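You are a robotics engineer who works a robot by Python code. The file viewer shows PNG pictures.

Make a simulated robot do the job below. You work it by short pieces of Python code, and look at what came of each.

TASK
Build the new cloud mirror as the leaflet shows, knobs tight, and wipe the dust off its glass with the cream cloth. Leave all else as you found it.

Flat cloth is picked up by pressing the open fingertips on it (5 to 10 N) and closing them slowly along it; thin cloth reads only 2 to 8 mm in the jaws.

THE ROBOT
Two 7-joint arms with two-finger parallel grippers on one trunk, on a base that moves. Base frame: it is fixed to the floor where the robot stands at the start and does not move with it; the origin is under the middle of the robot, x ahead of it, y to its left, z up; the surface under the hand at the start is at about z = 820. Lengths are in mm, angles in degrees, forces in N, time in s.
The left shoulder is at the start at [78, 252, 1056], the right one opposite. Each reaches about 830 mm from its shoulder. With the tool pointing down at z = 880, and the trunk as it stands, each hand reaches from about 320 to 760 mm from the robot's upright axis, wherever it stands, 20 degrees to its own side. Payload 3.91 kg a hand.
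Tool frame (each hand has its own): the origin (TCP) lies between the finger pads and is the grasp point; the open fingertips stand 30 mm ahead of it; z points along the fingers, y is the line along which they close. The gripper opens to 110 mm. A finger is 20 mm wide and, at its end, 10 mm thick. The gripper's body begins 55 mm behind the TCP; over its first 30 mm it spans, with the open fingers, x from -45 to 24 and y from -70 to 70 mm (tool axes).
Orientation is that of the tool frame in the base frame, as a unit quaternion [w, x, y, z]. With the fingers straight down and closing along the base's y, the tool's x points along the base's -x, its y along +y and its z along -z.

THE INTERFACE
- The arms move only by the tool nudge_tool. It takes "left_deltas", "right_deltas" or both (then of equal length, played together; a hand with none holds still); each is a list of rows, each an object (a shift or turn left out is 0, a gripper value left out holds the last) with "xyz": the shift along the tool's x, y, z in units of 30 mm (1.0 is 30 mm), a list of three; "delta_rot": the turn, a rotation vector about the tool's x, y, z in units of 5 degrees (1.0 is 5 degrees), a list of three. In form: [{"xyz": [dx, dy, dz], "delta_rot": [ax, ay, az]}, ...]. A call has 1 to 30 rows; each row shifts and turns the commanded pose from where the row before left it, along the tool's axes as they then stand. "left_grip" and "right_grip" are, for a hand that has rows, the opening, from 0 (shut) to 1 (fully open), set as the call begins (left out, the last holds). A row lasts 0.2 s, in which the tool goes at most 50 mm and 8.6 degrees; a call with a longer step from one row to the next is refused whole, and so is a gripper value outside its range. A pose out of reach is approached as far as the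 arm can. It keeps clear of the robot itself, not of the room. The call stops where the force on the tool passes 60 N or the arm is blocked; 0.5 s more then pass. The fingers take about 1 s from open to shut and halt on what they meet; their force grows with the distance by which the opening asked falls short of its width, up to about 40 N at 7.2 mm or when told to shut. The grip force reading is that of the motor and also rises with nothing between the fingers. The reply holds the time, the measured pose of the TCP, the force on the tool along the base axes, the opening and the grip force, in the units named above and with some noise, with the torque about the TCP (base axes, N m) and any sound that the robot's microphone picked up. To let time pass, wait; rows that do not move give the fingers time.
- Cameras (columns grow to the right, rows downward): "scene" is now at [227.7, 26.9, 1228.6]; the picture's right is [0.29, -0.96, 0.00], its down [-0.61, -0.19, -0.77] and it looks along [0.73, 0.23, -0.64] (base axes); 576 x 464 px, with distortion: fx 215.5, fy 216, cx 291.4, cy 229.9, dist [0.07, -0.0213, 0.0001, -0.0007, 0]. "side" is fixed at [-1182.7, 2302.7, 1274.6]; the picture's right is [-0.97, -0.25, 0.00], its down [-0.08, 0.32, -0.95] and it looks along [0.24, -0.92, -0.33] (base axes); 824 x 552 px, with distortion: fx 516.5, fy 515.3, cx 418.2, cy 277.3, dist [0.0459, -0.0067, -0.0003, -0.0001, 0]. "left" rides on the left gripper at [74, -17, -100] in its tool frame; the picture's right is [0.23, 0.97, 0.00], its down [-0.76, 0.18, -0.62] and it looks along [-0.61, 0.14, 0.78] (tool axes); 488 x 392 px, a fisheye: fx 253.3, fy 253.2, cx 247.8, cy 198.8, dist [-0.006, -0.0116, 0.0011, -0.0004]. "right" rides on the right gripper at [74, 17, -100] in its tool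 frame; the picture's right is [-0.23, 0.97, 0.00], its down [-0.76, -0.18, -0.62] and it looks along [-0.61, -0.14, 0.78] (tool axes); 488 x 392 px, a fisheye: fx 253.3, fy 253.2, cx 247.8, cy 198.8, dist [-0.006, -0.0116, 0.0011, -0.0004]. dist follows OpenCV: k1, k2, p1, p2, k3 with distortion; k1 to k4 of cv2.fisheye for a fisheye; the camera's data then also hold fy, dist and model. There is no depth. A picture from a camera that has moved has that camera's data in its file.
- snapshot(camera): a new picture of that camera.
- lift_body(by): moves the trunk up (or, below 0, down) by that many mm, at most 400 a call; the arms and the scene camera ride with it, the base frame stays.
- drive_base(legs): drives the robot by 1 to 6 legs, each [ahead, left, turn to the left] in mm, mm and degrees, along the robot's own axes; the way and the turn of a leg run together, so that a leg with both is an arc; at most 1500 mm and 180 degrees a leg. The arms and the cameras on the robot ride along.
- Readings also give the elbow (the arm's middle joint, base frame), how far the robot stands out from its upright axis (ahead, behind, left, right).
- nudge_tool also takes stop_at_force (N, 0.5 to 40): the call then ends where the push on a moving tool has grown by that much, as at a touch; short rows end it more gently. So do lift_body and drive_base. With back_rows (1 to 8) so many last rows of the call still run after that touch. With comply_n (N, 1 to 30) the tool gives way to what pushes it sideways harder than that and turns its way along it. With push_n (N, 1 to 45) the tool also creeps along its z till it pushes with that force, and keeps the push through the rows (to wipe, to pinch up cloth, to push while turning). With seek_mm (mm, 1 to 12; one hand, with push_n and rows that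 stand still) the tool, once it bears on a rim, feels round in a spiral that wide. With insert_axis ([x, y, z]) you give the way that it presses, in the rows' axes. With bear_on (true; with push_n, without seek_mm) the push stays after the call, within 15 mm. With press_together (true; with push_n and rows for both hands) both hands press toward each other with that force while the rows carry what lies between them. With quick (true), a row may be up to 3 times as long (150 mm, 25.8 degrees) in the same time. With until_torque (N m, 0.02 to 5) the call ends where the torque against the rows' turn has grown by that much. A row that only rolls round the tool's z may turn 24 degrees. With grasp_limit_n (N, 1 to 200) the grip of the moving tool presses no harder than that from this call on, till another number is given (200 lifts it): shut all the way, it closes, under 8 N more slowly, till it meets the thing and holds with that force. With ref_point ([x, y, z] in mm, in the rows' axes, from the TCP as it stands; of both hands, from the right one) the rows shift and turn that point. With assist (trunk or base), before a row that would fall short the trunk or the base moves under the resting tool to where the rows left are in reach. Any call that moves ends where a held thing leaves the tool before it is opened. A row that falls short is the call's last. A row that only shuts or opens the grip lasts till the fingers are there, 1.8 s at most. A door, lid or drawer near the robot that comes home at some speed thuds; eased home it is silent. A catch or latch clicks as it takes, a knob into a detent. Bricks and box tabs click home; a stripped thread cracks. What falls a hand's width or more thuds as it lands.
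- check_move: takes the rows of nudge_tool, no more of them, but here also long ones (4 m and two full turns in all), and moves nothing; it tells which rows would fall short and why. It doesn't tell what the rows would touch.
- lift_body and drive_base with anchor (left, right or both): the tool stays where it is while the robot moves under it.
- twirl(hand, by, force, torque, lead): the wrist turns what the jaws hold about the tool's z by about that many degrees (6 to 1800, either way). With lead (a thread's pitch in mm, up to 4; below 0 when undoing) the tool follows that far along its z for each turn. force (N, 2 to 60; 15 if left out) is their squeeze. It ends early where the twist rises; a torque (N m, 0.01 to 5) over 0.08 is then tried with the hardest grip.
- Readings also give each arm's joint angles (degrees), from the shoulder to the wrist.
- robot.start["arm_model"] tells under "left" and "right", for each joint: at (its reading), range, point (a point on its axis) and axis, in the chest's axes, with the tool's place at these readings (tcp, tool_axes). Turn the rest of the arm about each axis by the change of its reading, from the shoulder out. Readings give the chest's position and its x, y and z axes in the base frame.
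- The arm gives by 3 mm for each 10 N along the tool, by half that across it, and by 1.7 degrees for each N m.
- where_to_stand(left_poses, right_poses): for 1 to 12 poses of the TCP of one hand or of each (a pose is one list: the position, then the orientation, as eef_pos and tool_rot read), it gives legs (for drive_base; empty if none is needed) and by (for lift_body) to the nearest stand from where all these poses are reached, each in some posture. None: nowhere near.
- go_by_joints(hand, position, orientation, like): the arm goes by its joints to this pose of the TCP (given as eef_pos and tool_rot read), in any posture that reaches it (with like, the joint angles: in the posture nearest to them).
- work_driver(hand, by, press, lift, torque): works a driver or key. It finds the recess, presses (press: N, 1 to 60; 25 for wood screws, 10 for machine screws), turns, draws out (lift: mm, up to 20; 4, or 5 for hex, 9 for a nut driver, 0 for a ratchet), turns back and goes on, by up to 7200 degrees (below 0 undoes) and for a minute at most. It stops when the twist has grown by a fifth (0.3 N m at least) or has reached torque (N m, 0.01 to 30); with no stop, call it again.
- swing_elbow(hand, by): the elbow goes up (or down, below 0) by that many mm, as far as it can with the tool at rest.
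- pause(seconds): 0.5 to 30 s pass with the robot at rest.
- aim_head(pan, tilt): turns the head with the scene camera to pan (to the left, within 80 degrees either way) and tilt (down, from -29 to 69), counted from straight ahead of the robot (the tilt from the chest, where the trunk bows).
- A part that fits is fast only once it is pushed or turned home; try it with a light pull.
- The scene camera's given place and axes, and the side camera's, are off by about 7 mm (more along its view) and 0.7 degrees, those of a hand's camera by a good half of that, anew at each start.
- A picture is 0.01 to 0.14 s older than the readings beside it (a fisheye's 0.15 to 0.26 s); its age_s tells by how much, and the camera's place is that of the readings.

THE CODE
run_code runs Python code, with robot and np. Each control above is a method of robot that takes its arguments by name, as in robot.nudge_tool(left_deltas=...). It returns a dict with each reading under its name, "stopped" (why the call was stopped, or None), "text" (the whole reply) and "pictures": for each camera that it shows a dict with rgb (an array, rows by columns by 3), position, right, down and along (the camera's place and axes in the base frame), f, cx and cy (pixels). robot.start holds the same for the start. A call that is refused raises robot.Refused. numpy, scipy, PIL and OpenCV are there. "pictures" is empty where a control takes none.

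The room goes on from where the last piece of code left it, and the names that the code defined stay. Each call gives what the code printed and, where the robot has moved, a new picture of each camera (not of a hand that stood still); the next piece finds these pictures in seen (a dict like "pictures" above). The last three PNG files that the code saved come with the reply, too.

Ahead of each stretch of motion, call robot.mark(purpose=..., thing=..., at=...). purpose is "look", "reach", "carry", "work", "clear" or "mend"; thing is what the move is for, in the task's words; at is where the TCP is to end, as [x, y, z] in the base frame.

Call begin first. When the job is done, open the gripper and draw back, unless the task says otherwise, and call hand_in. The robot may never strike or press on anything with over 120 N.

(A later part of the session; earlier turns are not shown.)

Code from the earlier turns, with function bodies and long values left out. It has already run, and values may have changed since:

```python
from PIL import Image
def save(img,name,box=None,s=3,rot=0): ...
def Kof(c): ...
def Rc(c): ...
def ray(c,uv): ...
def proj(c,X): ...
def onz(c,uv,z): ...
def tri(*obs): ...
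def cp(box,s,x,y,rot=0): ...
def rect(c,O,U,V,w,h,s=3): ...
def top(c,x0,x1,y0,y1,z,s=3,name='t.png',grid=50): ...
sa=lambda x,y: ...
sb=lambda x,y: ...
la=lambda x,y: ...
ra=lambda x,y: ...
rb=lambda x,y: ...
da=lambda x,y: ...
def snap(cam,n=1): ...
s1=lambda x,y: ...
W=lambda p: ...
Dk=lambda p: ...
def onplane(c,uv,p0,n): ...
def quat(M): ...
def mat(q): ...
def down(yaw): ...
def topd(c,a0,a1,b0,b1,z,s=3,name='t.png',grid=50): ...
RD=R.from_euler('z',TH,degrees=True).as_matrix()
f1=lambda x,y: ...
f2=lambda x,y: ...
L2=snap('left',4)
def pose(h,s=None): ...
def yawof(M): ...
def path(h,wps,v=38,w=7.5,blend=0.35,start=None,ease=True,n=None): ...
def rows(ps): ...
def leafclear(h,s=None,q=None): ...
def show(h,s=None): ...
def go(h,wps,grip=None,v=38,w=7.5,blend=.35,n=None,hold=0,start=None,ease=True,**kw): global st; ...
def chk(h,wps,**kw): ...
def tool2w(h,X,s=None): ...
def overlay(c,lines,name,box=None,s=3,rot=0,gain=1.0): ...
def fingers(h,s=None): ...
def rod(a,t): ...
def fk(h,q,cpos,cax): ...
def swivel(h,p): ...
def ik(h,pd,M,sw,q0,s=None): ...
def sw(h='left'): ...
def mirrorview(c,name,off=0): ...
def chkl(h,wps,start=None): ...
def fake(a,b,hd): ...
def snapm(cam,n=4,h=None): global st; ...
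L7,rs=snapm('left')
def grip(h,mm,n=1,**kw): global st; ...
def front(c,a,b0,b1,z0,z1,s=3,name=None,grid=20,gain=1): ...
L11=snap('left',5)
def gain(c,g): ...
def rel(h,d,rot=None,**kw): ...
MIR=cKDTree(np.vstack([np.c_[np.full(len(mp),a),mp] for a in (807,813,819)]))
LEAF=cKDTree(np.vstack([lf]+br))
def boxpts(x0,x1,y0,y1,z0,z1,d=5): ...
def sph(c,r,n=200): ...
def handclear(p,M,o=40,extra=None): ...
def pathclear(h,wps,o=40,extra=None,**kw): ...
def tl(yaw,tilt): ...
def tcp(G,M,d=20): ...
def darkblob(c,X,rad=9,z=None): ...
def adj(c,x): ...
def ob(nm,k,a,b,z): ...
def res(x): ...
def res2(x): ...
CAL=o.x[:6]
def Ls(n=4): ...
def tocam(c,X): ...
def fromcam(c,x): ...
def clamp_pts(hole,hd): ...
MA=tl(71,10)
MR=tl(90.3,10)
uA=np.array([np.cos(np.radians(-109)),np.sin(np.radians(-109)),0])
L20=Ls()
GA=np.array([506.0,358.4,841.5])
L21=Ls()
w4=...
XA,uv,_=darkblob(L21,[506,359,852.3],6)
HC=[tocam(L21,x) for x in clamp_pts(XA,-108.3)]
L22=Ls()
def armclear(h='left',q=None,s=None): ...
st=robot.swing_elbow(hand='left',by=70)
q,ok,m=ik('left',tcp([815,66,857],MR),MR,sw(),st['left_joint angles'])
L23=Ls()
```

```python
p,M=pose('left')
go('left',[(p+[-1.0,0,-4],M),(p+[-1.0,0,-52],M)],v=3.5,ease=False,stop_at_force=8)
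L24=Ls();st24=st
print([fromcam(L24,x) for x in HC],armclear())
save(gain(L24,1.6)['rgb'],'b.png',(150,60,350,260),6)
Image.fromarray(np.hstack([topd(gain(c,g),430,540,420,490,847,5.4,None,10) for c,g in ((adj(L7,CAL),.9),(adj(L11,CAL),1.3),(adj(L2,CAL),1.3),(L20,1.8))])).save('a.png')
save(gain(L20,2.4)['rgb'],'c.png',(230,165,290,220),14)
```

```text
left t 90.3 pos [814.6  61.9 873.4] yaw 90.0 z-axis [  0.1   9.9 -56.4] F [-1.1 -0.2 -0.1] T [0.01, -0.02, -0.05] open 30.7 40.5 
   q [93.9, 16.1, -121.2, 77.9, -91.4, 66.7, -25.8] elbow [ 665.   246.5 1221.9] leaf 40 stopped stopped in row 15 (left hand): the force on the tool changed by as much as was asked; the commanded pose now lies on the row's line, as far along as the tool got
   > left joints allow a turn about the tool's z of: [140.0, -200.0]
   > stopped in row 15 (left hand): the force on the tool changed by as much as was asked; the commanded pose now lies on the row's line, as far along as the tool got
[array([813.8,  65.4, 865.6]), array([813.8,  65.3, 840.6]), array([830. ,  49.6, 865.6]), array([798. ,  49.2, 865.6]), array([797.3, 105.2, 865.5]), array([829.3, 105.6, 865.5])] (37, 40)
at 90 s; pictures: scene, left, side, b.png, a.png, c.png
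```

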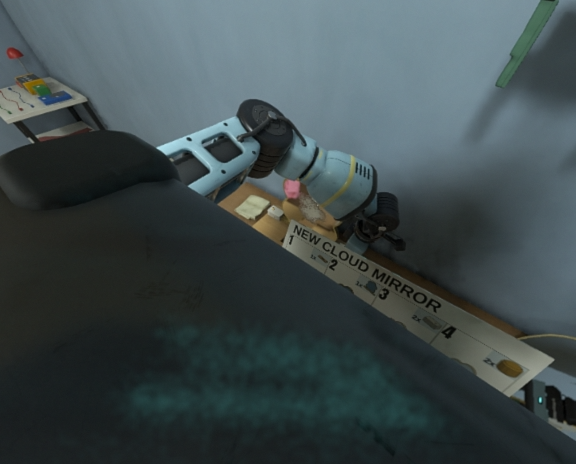

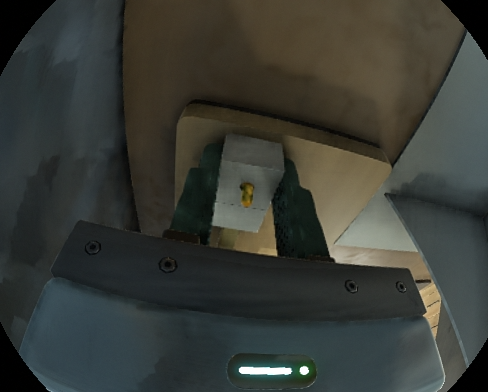

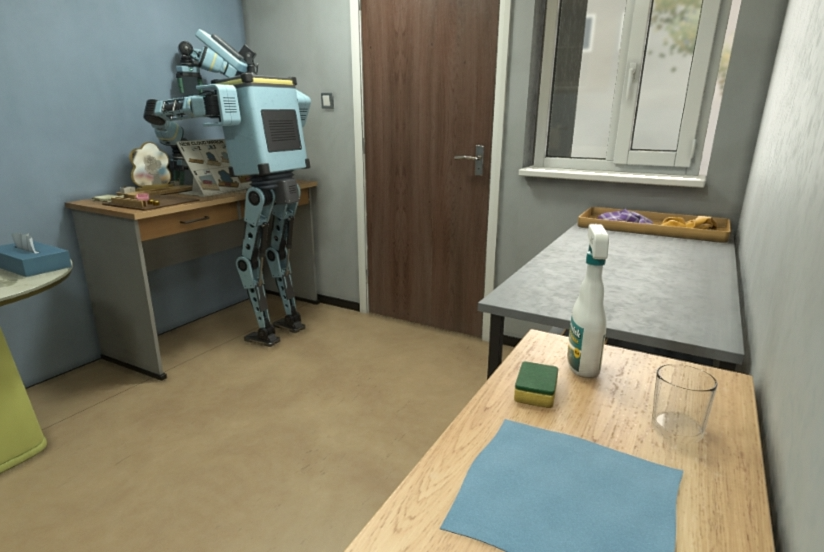

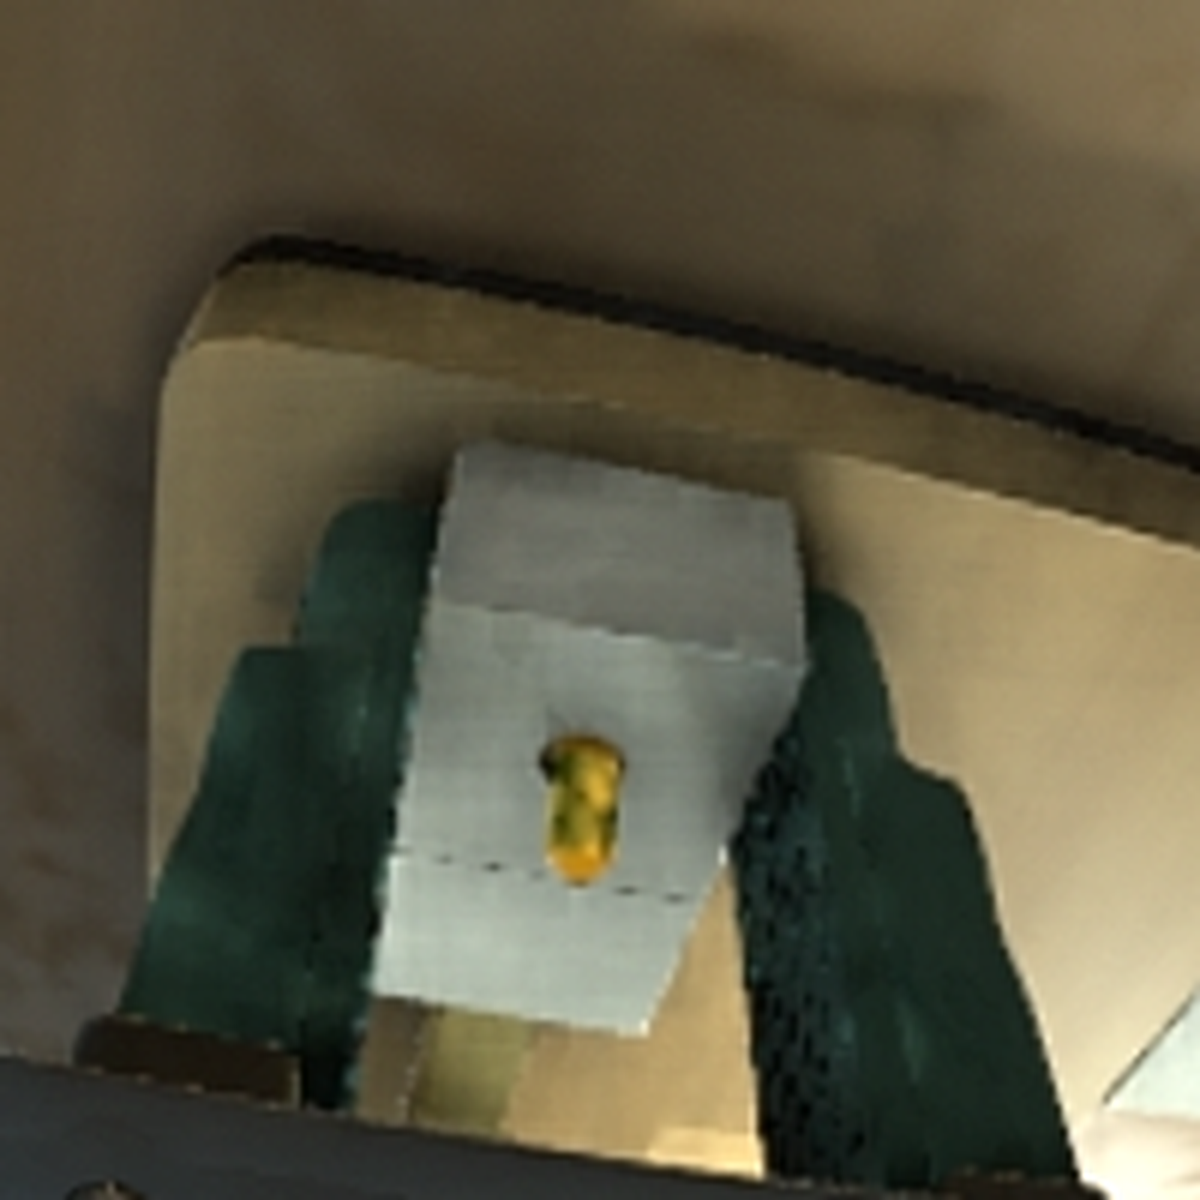

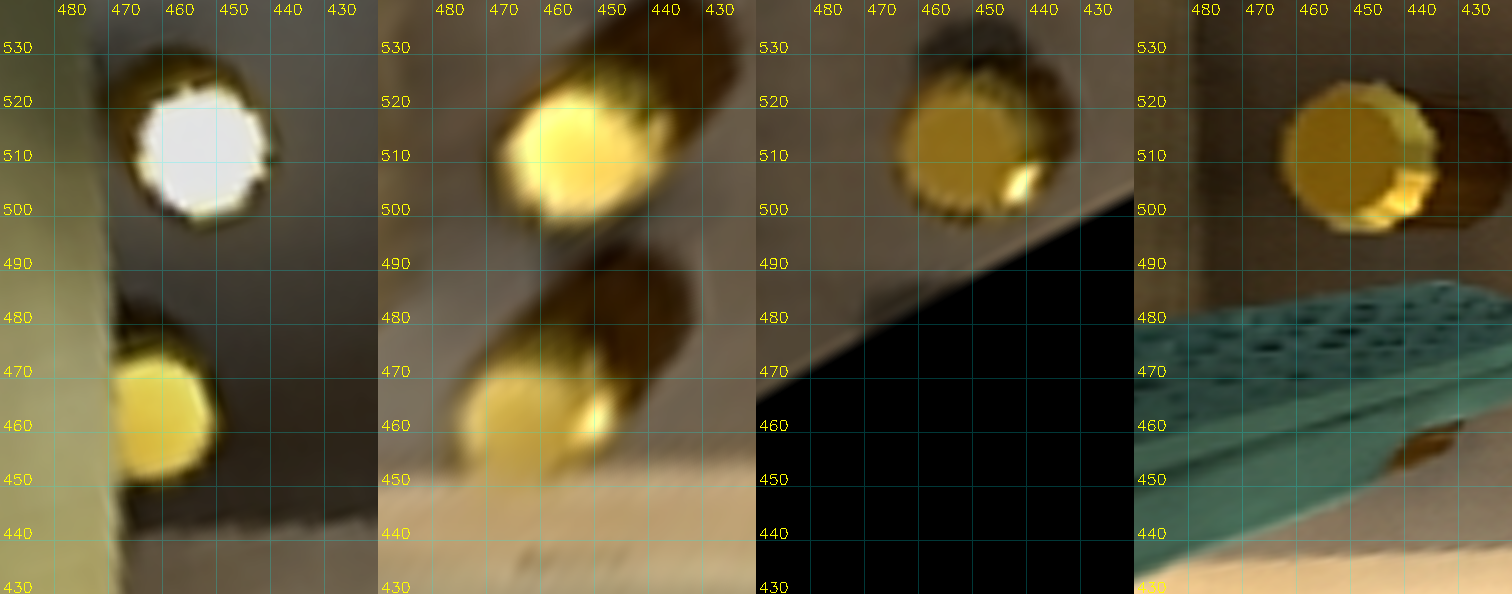

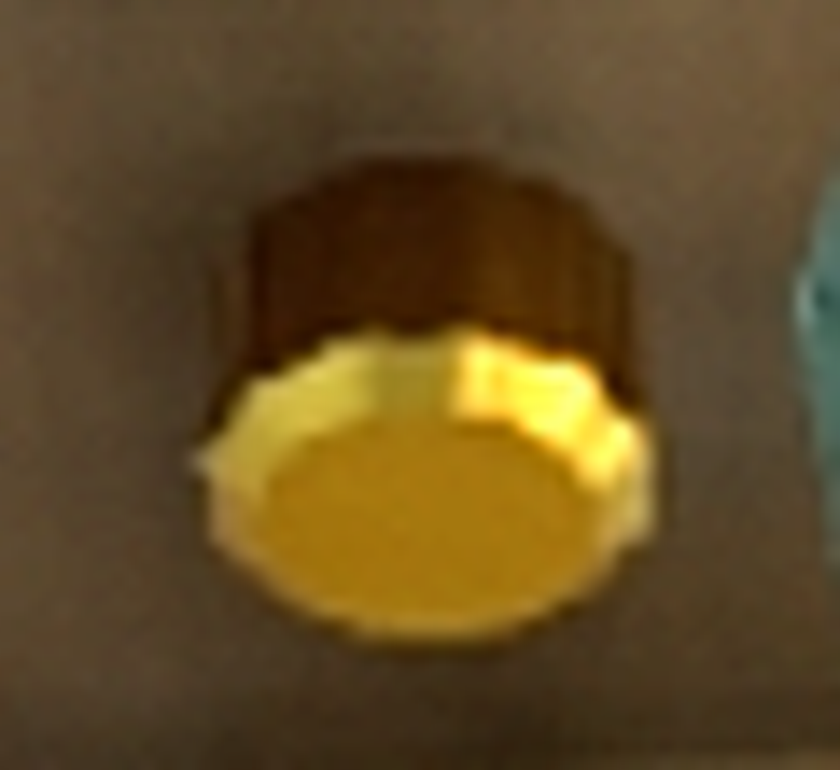

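```python
SL=np.array([812.3,371.8]);SR=np.array([814.2,65.8])
for tilt in (8,12):
    print('tilt',tilt)
    for S_,ys in ((SL,range(210,345,15)),(SR,range(15,140,15))):
        print([ (y,np.minimum(handclear(tcp([*S_,879],tl(y,tilt)),tl(y,tilt),38),handclear(tcp([*S_,890],tl(y,tilt)),tl(y,tilt),38))[:3].round().astype(int).tolist()) for y in ys])
for y in (20,35,60,90,115):
    q,ok,m=ik('left',tcp([*SR,879],tl(y,10)),tl(y,10),67,st['left_joint angles']);print(y,armclear(q=q))
MK=tl(180,10);K2=np.array([511.5,452.3,840.3]);K1=np.array([462.5,462.5,840.3])
w5=[(tcp([814,58,905],MR),MR),(tcp([806,48,1040],MR),MR),(tcp([748,120,1078],MR),MR),(tcp([715,290,1075],tl(105,10)),tl(105,10)),(tcp([580,420,980],tl(155,10)),tl(155,10)),(tcp(K2+[0,0,45],MK),MK)]
pathclear('left',w5,o=48)
M325=tl(322,10)
chkl('left',w5+[(tcp(K2,MK),MK),(tcp([530,452,900],tl(195,10)),tl(195,10)),(tcp([700,420,930],tl(275,10)),tl(275,10)),(tcp([*SL,905],M325),M325),(tcp([*SL,880],M325),M325),(tcp([*SL,880],tl(228,10)),tl(228,10))])
```

```text
tilt 8
[(210, [11, 222, -7]), (225, [15, 224, 12]), (240, [15, 224, 18]), (255, [18, 222, 22]), (270, [21, 219, 31]), (285, [18, 214, 29]), (300, [15, 205, 33]), (315, [15, 201, 40]), (330, [12, 193, 51])]
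[(15, [0, 65, 54]), (30, [5, 68, 49]), (45, [9, 72, 38]), (60, [8, 78, 31]), (75, [11, 85, 28]), (90, [15, 92, 29]), (105, [12, 93, 20]), (120, [8, 96, 1]), (135, [9, 102, -17])]
tilt 12
[(210, [14, 236, -14]), (225, [20, 238, 4]), (240, [20, 238, 13]), (255, [25, 236, 20]), (270, [28, 231, 31]), (285, [25, 220, 31]), (300, [20, 210, 35]), (315, [20, 203, 44]), (330, [14, 193, 55])]
[(15, [1, 51, 60]), (30, [10, 55, 54]), (45, [14, 61, 42]), (60, [14, 70, 33]), (75, [18, 80, 29]), (90, [21, 92, 29]), (105, [18, 93, 18]), (120, [14, 96, -3]), (135, [14, 101, -22])]
20 (48, 33)
35 (52, 36)
60 (55, 42)
90 (54, 51)
115 (50, 56)
rows 24 
 mirror [22, 22, 29, 49, 51, 56, 58, 48, 46, 35, 33, 38, 48, 59, 75, 92, 95, 101, 107, 120, 136, 156, 178, 206, 221] 
 leaflet 39 wall 28 lowest 842
every row is in reach
at 90 s; pictures: scene, side
```

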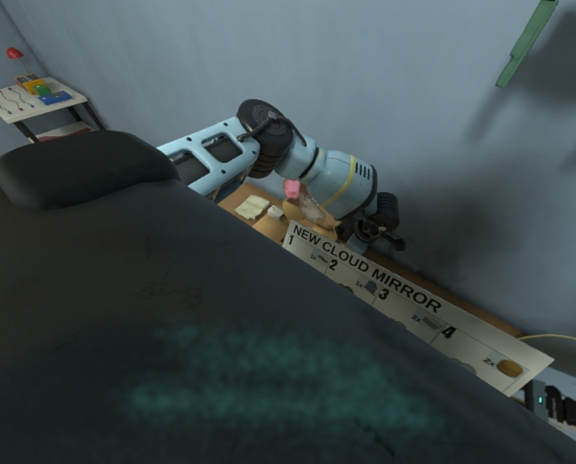

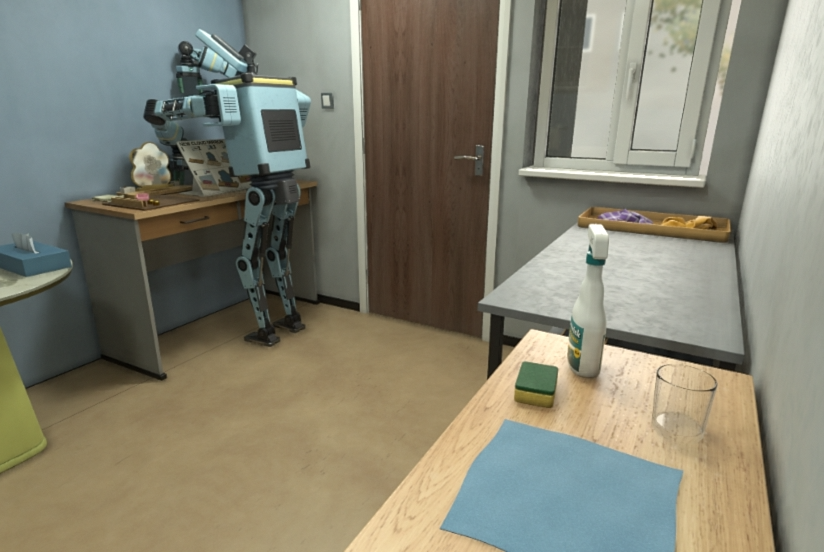

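```python
robot.mark(purpose='clear',thing='second clamp',at=list(W(w5[1][0])))
grip('left',48,1)
robot.mark(purpose='reach',thing='first knob',at=list(W(tcp(K2,MK))))
go('left',w5,hold=3);print(sw())
L25=Ls();st25=st
R7=snap('right',6)
topd(gain(L25,1.3),430,550,410,500,846.5,9,'a.png',10)
topd(gain(R7,1.5),700,900,30,420,865,3.8,'b.png',20);print(Dk(L25['position']))
```

```text
left t 91.1 pos [814.7  62.  873.6] yaw 90.0 z-axis [  0.2  10.  -56.4] F [-0.4  0.1 -0.1] T [0.01, -0.01, 0.01] open 47.7 0.2 
   q [93.9, 16.1, -121.2, 77.9, -91.4, 66.7, -25.8] elbow [ 667.5  245.6 1225.2] leaf 40 stopped None
   > left joints allow a turn about the tool's z of: [140.0, -200.0]
left t 96.6 pos [515.9 455.2 906.1] yaw 179.9 z-axis [-10.2  -0.2 -56.4] F [-0.3 -0.4  0.3] T [0.05, 0.02, -0.01] open 47.7 0.1 
   q [100.6, 104.3, -124.2, 117.2, -102.8, 72.9, 15.9] elbow [ 283.9  504.3 1238.5] leaf 247 stopped None
   > left joints allow a turn about the tool's z of: [190.0, -160.0]
72
[608.2 472.5 992. ]
at 97 s; pictures: scene, left, side, a.png, b.png
```

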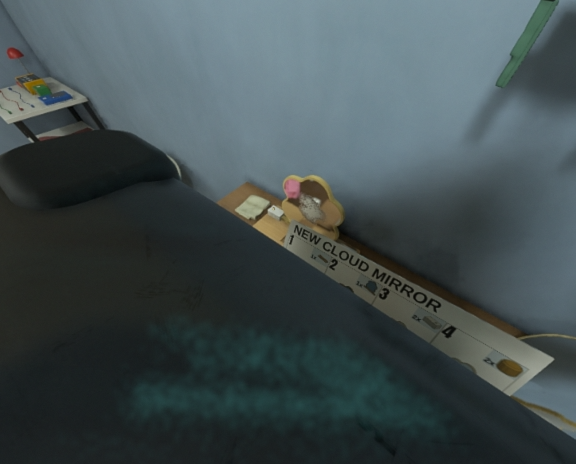

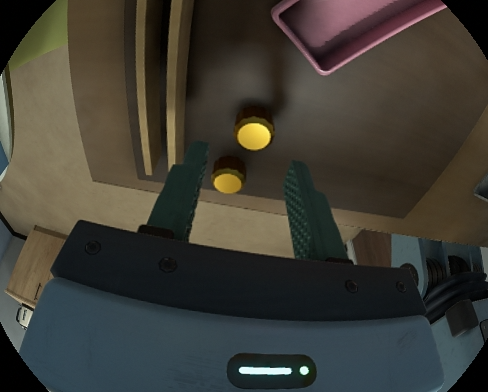

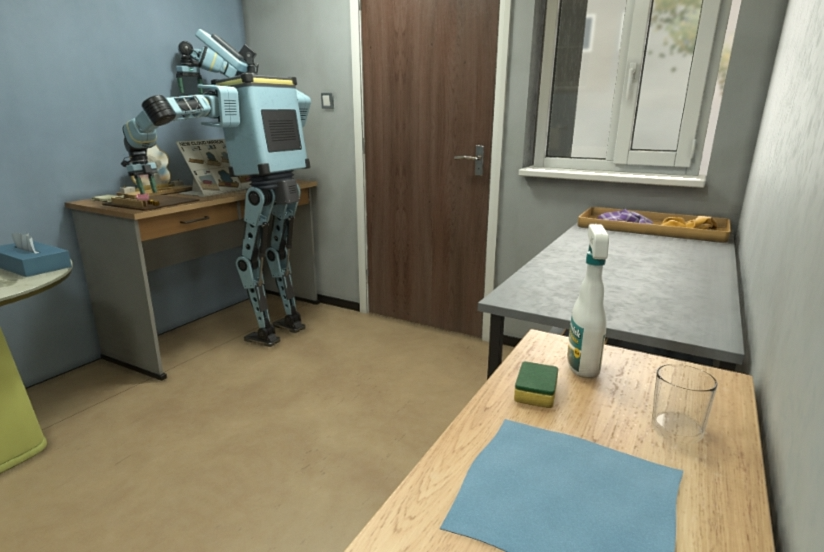

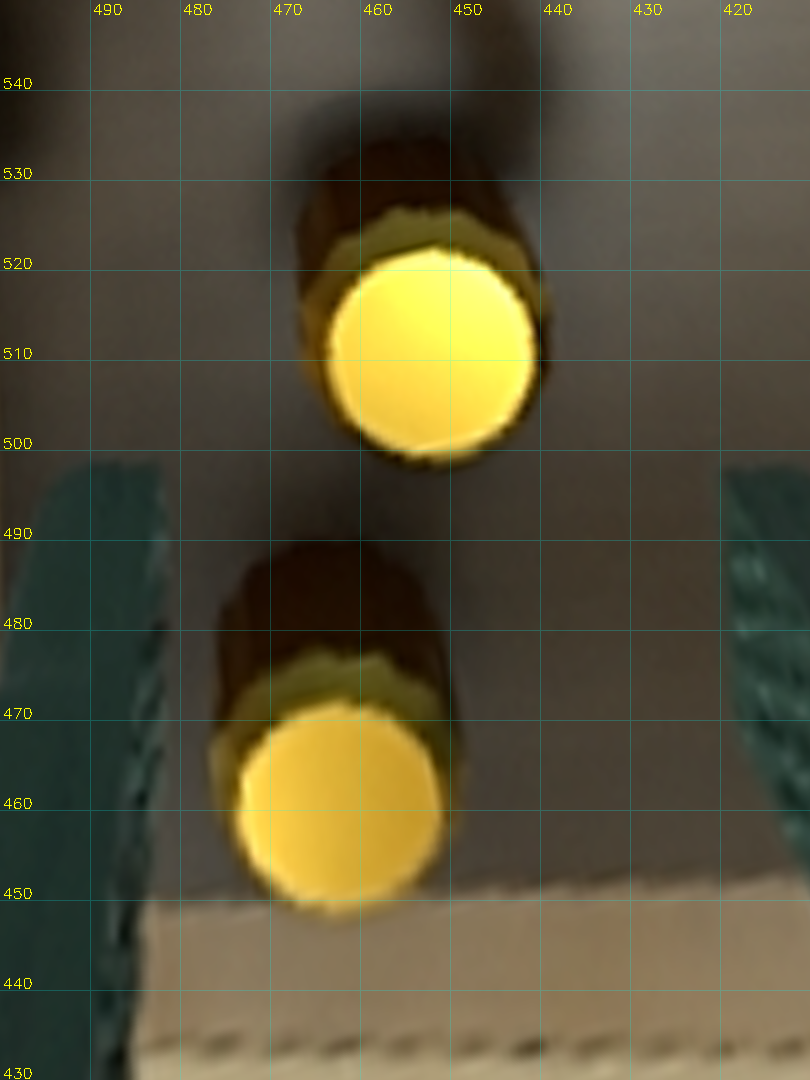

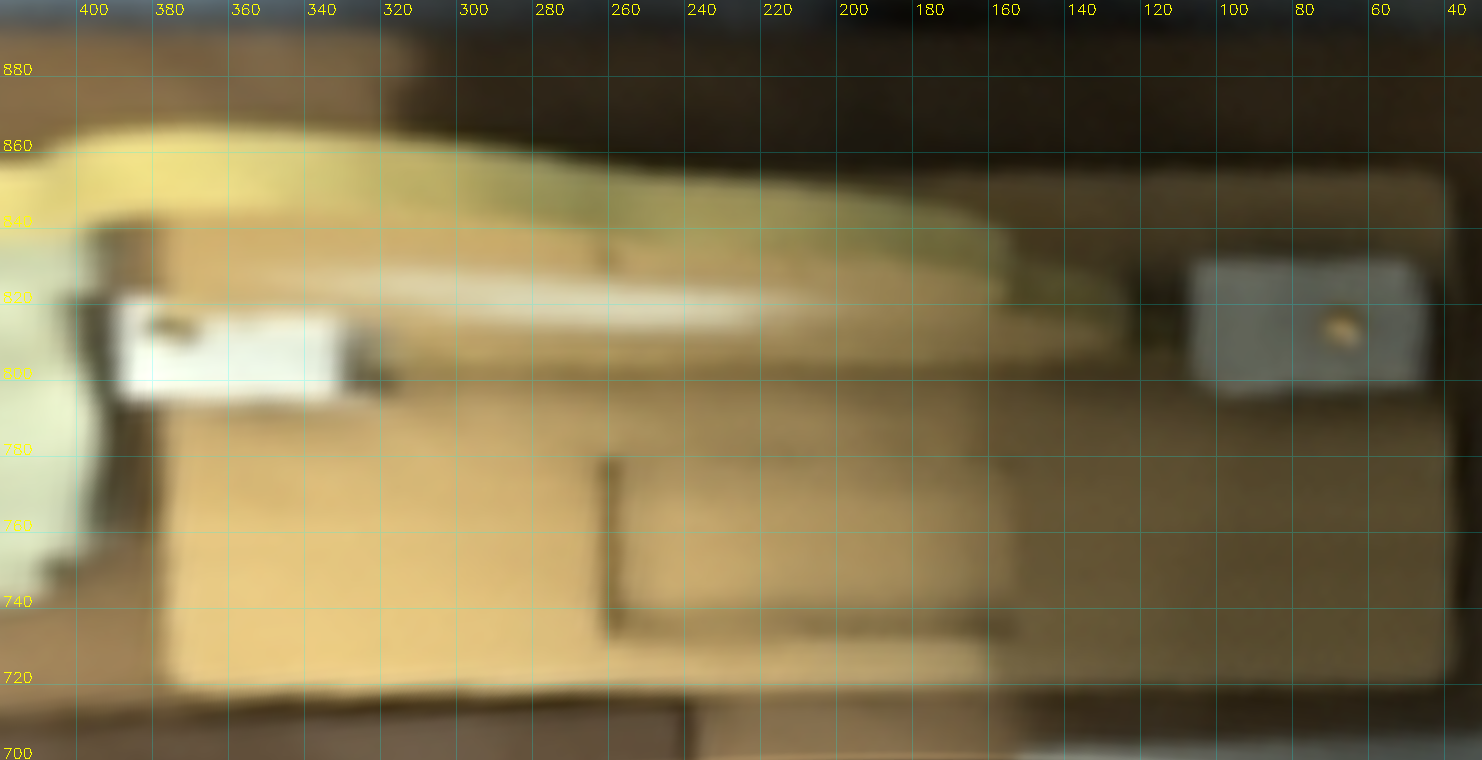

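```python
def Ls(n=4):
    c=snap('left',n);d=adj(c,CAL);M=pose('left')[1];d['tcp']=Dk(c['position']-M@np.array([74,-17,-100.]));return d
def brightblob(c,X,rad=15):
    X=np.array(X,float)
    for it in range(3):
        im=rect(c,W(X+[rad,rad,0]),W([0,-1,0]),W([-1,0,0]),2*rad,2*rad,6).astype(float)[...,0]
        yy,xx=np.mgrid[:im.shape[0],:im.shape[1]];rr=np.hypot(xx-rad*6+.5,yy-rad*6+.5)/6
        th=(np.median(im[rr<7])+np.median(im[(rr>13)&(rr<rad)]))/2;w=(im>th)&(rr<rad)
        X=X+np.array([rad-(yy[w].mean()+.5)/6,rad-(xx[w].mean()+.5)/6,0])
    return X,2*np.sqrt(w.sum()/np.pi)/6
L25=Ls();XK,dk=brightblob(L25,[511.5,452,848.3]);print(XK,dk,L25['tcp'],brightblob(L25,[462,462,848.3]))
go('left',[(tcp([XK[0],XK[1],841.5],MK),MK)],v=14,start=(L25['tcp'],pose('left')[1]))
grip('left',0,2)
L26=Ls();st26=st
print(brightblob(L26,XK),L26['tcp'])
topd(gain(L26,1.3),480,560,415,490,848.3,11,'a.png',10);
```

```text
[512.  452.3 848.3] 22.345516510633022 [514.5 455.5 907.7] (array([461.9, 462.6, 848.3]), np.float64(22.705077506082528))
left t 98.0 pos [516.5 450.4 858.3] yaw 179.9 z-axis [ -9.8   0.1 -56.5] F [-0.2  0.5 -0.1] T [0.02, 0.01, -0.02] open 47.7 0.1 
   q [90.7, 97.1, -125.5, 112.9, -104.2, 61.0, 19.7] elbow [ 321.5  511.4 1243.4] leaf 239 stopped None
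   > left joints allow a turn about the tool's z of: [190.0, -150.0]
left t 98.7 pos [515.6 451.9 859.4] yaw 179.9 z-axis [ -9.8   0.1 -56.5] F [ 0.3 -0.7 -0.2] T [-0.03, -0.02, 0.01] open 26.9 40.2 
   q [90.6, 97.2, -125.5, 112.9, -104.2, 60.9, 19.5] elbow [ 321.5  511.4 1243.4] leaf 240 stopped None
   > left joints allow a turn about the tool's z of: [190.0, -150.0]
(array([511. , 451.8, 848.3]), np.float64(22.587947666565125)) [515.2 451.4 861.2]
at 99 s; pictures: scene, left, side, a.png
```

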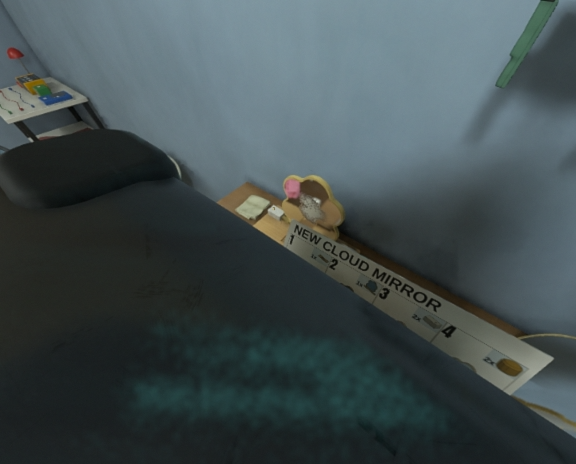

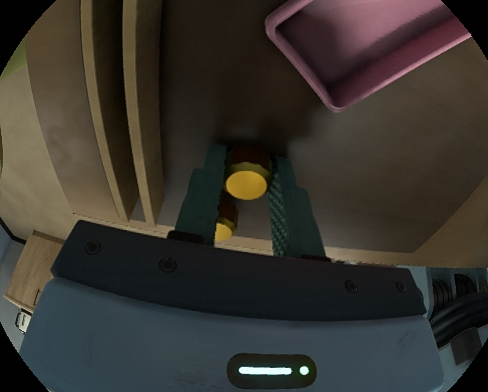

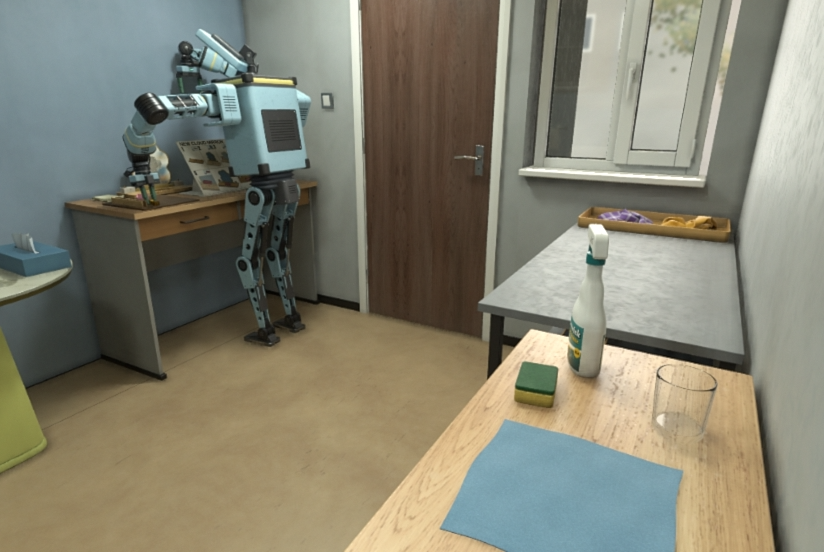

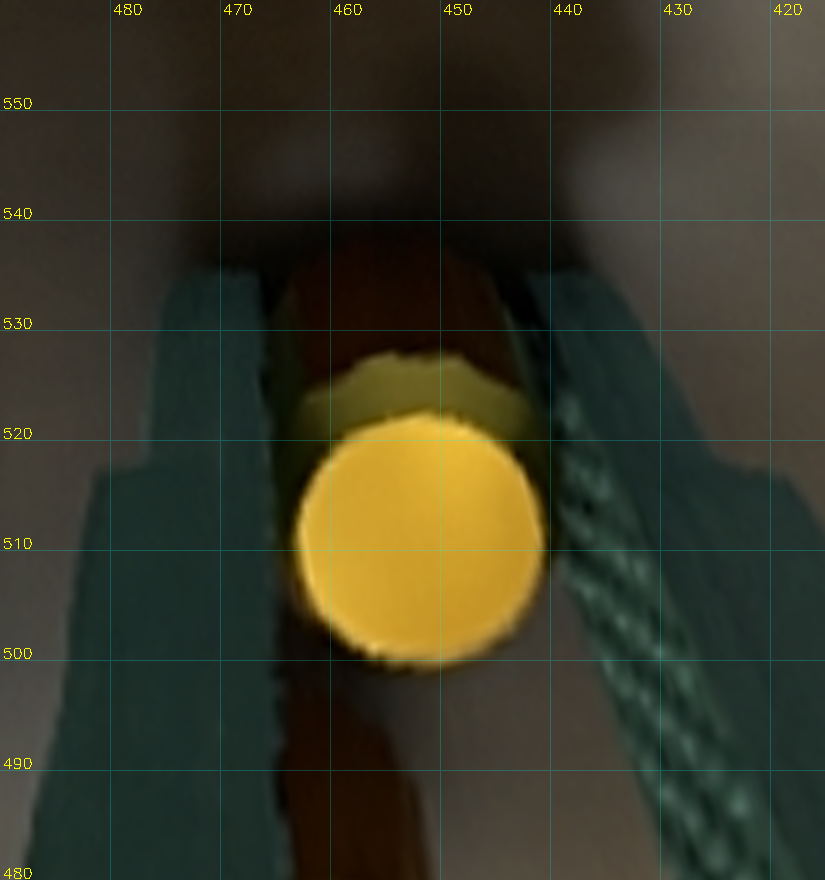

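```python
XK,dk=brightblob(L26,[512,452,849.3]);print(XK,dk)
KC=[tocam(L26,XK),tocam(L26,XK-[0,0,21])]
M0=tl(322,10)
w6=[(tcp([520,452,900],tl(188,10)),tl(188,10)),(tcp([690,430,935],tl(270,10)),tl(270,10)),(tcp([795,385,930],tl(315,10)),tl(315,10)),(tcp([*SL,915],M0),M0)]
pathclear('left',w6,o=28)
chkl('left',w6+[(tcp([*SL,880],M0),M0),(tcp([*SL,880],tl(230,10)),tl(230,10))])
robot.mark(purpose='carry',thing='first knob',at=list(W(tcp([*SL,888],M0))))
go('left',w6,v=34,hold=3);print(sw())
L27=Ls();st27=st
print([fromcam(L27,x) for x in KC],Dk(L27['position']),L27['tcp'])
topd(gain(L27,1.2),775,855,325,410,865.5,11,'a.png',10);
```

```text
[512.  452.  849.3] 22.344725112693634
rows 21 
 mirror [219, 223, 225, 226, 214, 199, 187, 176, 168, 156, 142, 130, 121, 113, 108, 98, 84, 72, 58, 41, 25, 17] 
 leaflet 194 wall 46 lowest 828
every row is in reach
left t 103.6 pos [809.6 372.4 933.9] yaw 322.0 z-axis [  7.9  -6.1 -56.4] F [-0.1 -0.4 -0.8] T [-0.0, 0.02, 0.01] open 26.9 40.1 
   q [96.3, 63.8, -113.0, 84.8, -84.7, 56.5, 161.1] elbow [ 506.4  464.6 1244. ] leaf 191 stopped None
   > left joints allow a turn about the tool's z of: [330.0, -10.0]
72
[array([812.8, 371.2, 921.9]), array([812.9, 371.1, 900.9])] [ 726.4  417.7 1018.3] [810.4 373.6 933.7]
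at 104 s; pictures: scene, left, side, a.png
```

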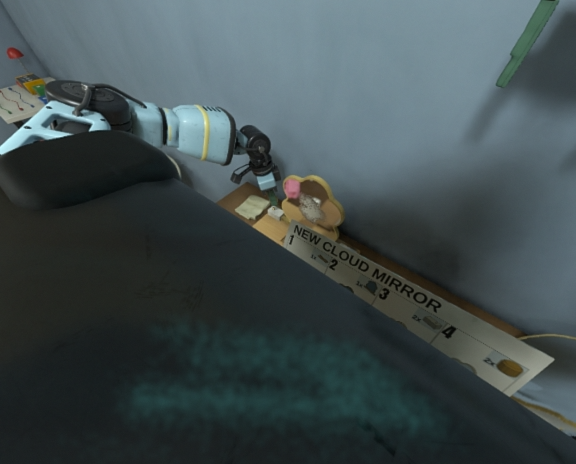

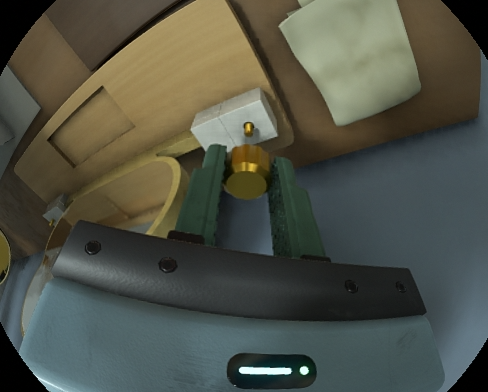

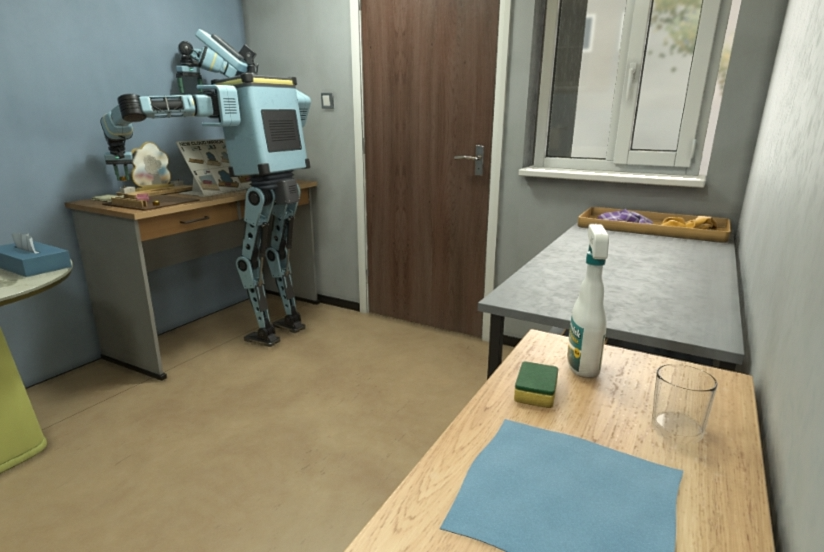

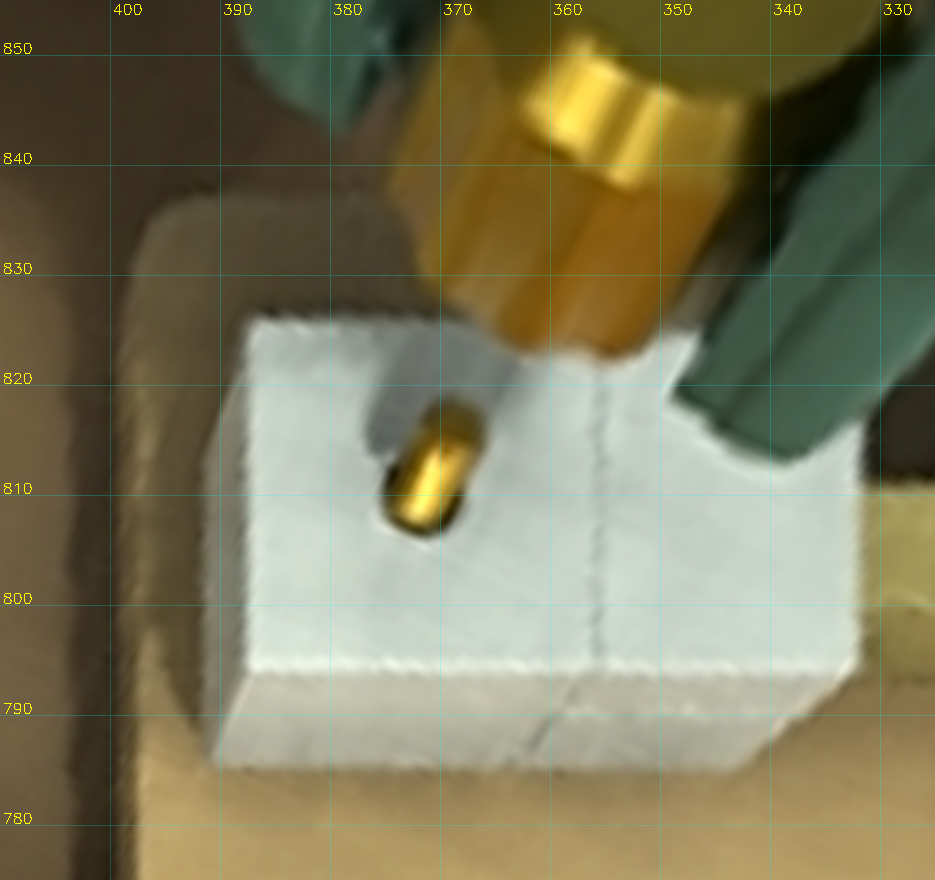

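```python
rel('left',[-2.1,-0.2,-19],v=7,hold=3)
L28=Ls();st28=st
print([fromcam(L28,x) for x in KC],Dk(L28['position']),L28['tcp'])
topd(gain(L28,1.2),775,855,325,410,865.5,11,'a.png',10);
```

```text
left t 105.1 pos [809.5 371.4 913.9] yaw 321.9 z-axis [  7.9  -6.3 -56.4] F [-0.2 -0.7 -0.6] T [-0.01, 0.02, 0.0] open 26.9 39.8 
   q [93.9, 63.1, -113.2, 83.7, -85.0, 54.2, 160.8] elbow [ 512.   464.8 1238.4] leaf 187 stopped None
   > left joints allow a turn about the tool's z of: [330.0, -10.0]
[array([811.5, 370.4, 905.3]), array([811.6, 370.4, 884.3])] [ 724.9  416.9 1001.6] [808.8 372.2 917.1]
at 105 s; pictures: scene, left, side, a.png
```

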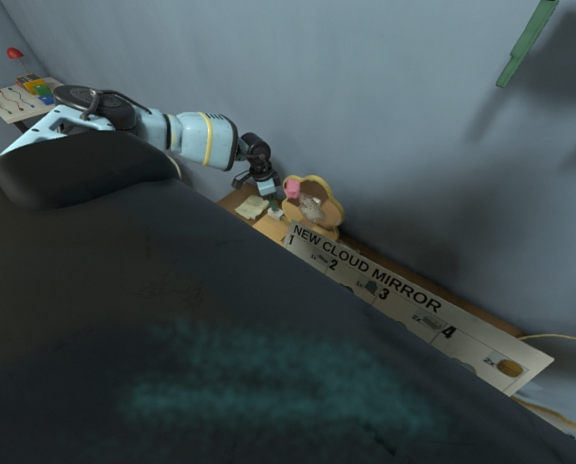

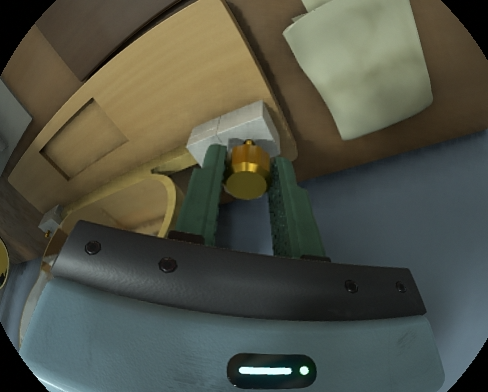

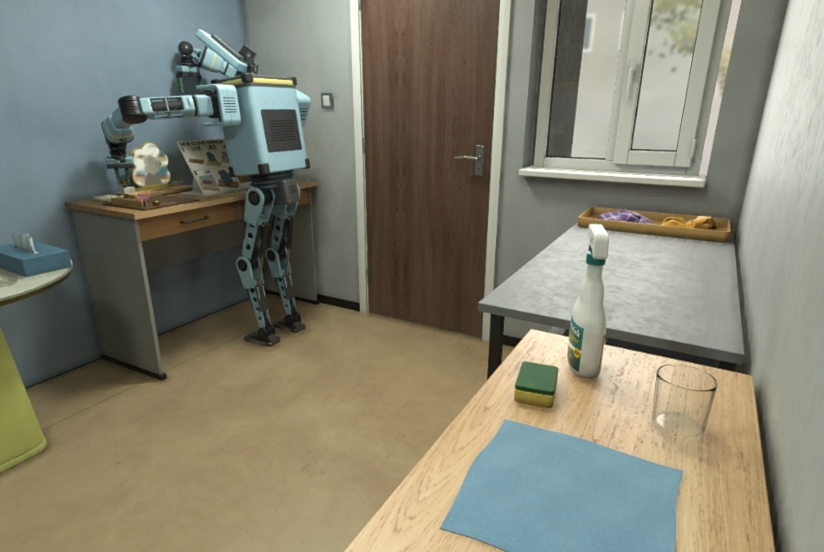

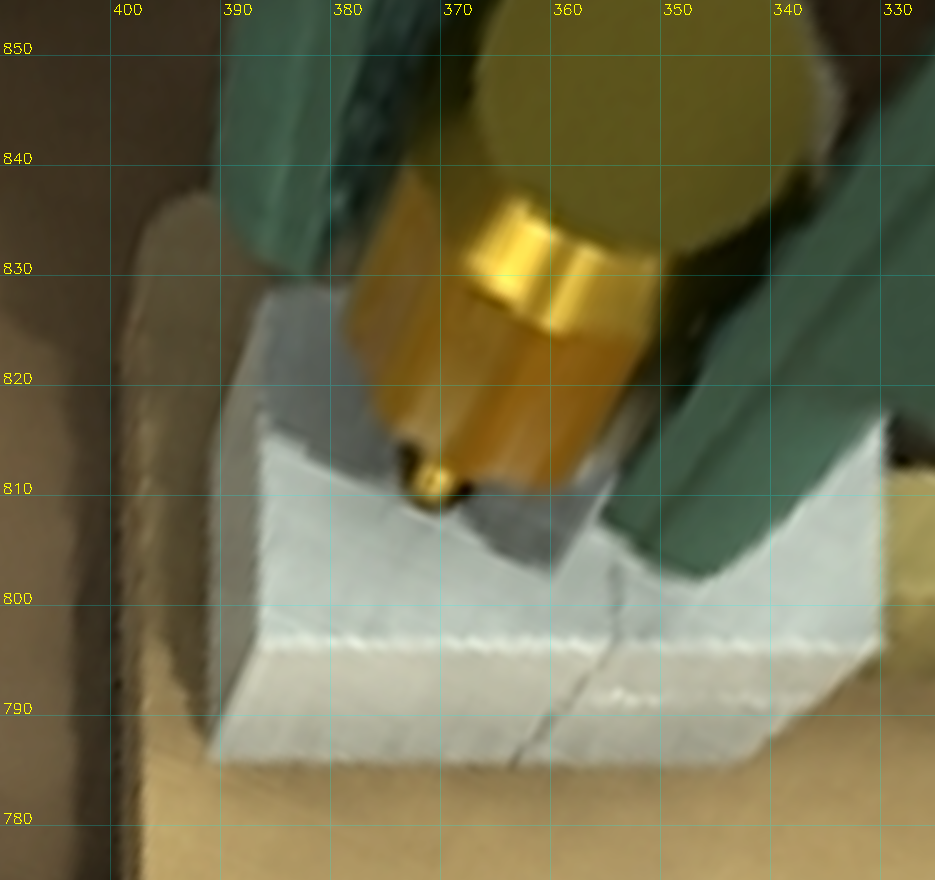

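```python
rel('left',[-0.2,0,-18],v=2,ease=False,stop_at_force=5)
L29=Ls();st29=st
print([fromcam(L29,x) for x in KC],L29['tcp'])
save(gain(L29,1.2)['rgb'],'b.png',(170,100,320,230),8)
```

```text
left t 107.4 pos [807.5 374.1 902.2] yaw 321.9 z-axis [  7.8  -6.2 -56.4] F [0.9 1.  0.4] T [0.04, 0.01, 0.02] open 26.9 40.4 
   q [92.2, 62.4, -113.3, 82.6, -85.0, 52.6, 160.3] elbow [ 518.7  461.9 1233.2] leaf 185 stopped stopped in row 9 (left hand): the force on the tool changed by as much as was asked; the commanded pose now lies on the row's line, as far along as the tool got
   > left joints allow a turn about the tool's z of: [330.0, -10.0]
   > stopped in row 9 (left hand): the force on the tool changed by as much as was asked; the commanded pose now lies on the row's line, as far along as the tool got
[array([809.4, 371.9, 891. ]), array([809.5, 371.8, 870. ])] [806.5 373.9 902.4]
at 107 s; pictures: scene, left, side, b.png
```

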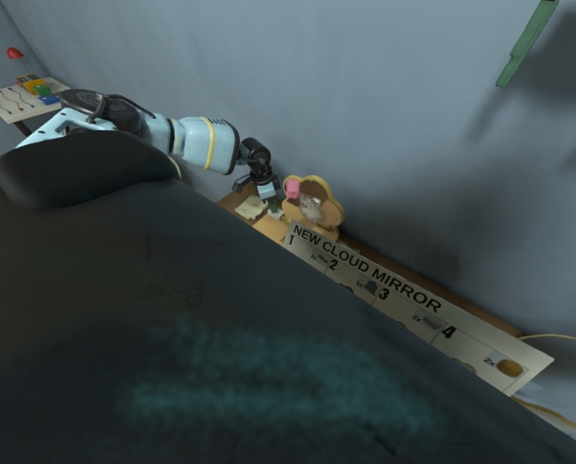

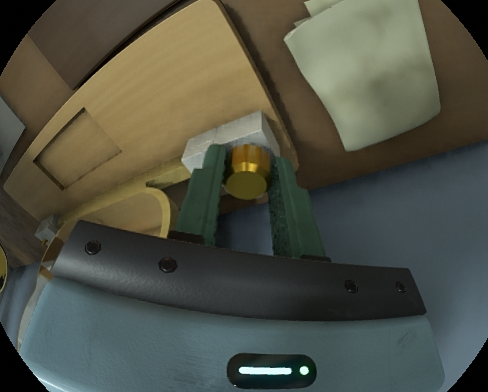

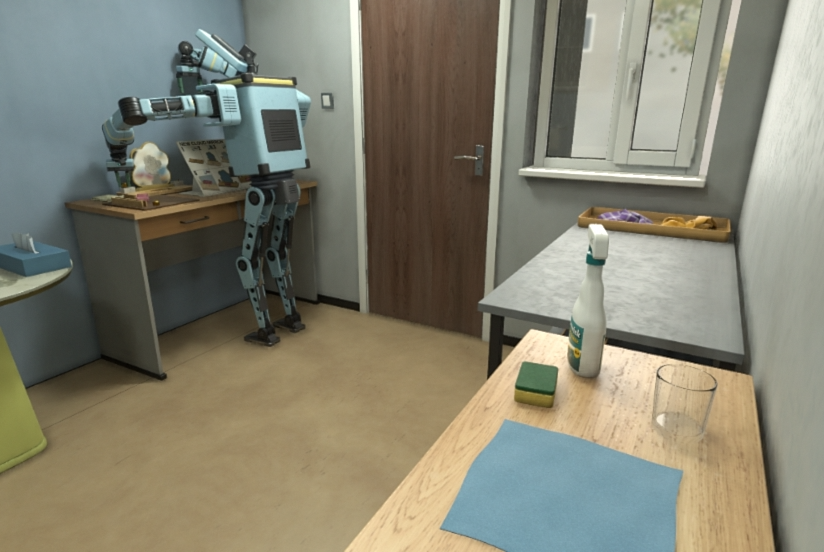

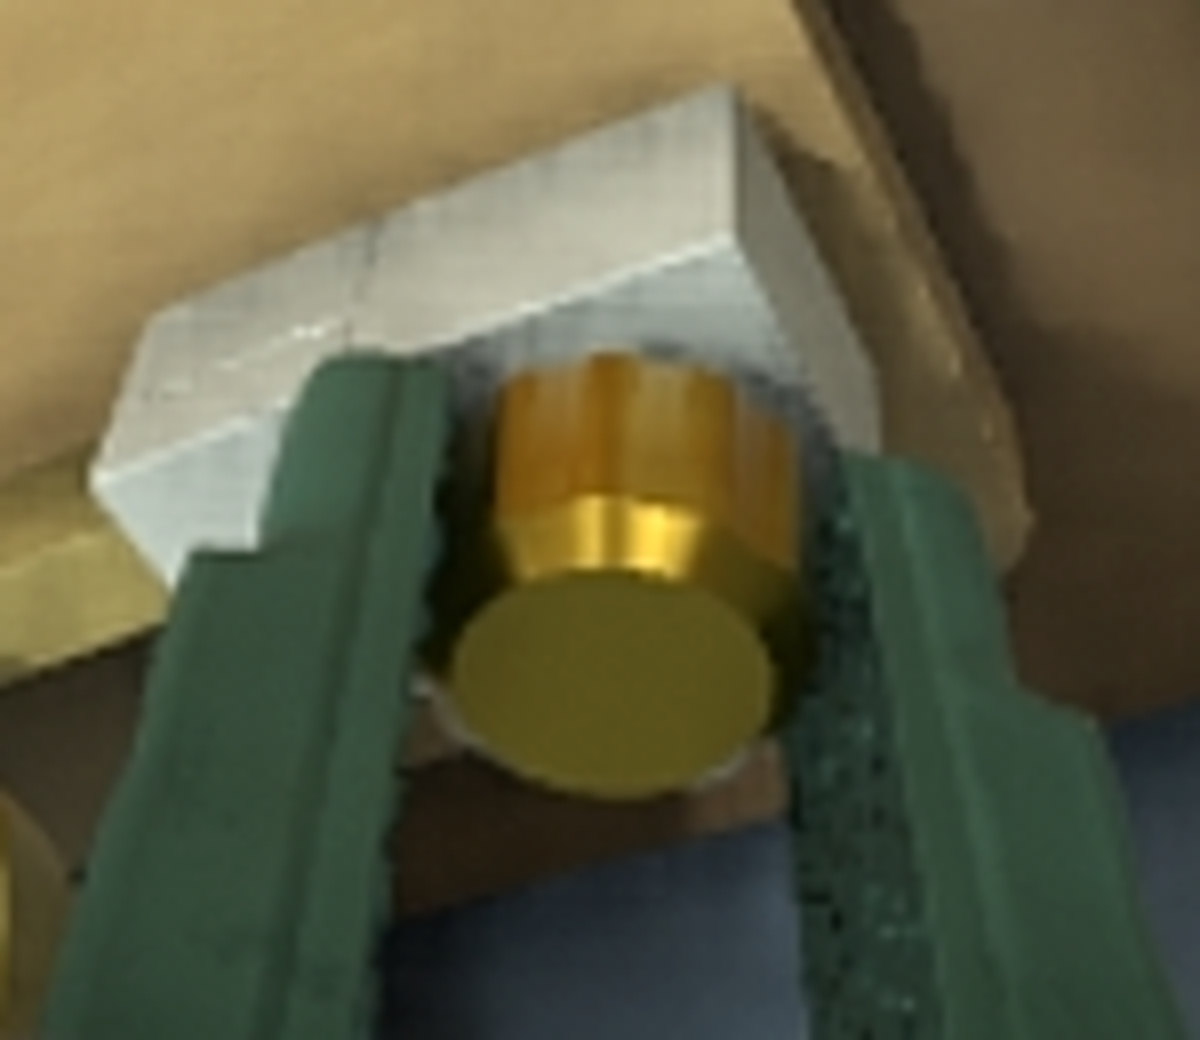

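```python
AX=np.array([np.sin(np.radians(10)),0,np.cos(np.radians(10))]);REF=[0,0,19.]
def brief(tag=''):
    p,M=pose('left');G=p+19*(RD.T@M[:,2])
    extra=[l for l in st['text'].split('\n') if not l.startswith(('time','left_','right_','trunk travel','robot x','stands out','chest','head pan','left joints'))]
    print(tag,'t',st['time'],'G',G,'yaw %.1f'%yawof(M),'up',np.round(RD.T@M@AX*57.3,1)[:2],'F',Dk(st['left_force']),'T',np.round(Dk(st['left_torque']),2).tolist(),'o',st['left_opening'],st['left_grasp_force'],'sw',sw(),extra)
def turn(deg,dz=0,step=8.4,grip=None,pre=0,**kw):
    global st
    n=int(np.ceil(abs(deg)/step))
    rw=[{'xyz':[0,0,0]}]*pre+[{'xyz':[float(x) for x in AX*dz/n/30],'delta_rot':[float(x) for x in AX*deg/n/5]}]*n
    if grip is not None: kw['left_grip']=grip/110
    st=robot.nudge_tool(left_deltas=rw,ref_point=REF,**kw);return st
print(RD.T@M0@AX)
robot.mark(purpose='work',thing='first knob',at=st['left_eef_pos'])
turn(90,step=7.5,push_n=4,insert_axis=[float(x) for x in AX],until_torque=0.3);brief()
L30=Ls();print([fromcam(L30,x) for x in KC])
save(gain(L30,1.2)['rgb'],'b.png',(170,100,320,230),8)
```

```text
[-0.  0. -1.]
 t 110.3 G [812.9 372.2 883. ] yaw 232.0 up [0.  0.1] F [3.2 2.4 3.2] T [0.06, 0.09, 0.01] o 26.9 39.5 sw 73 []
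[array([812.1, 372.1, 890. ]), array([812.1, 372. , 869. ])]
at 110 s; pictures: scene, left, side, b.png
```

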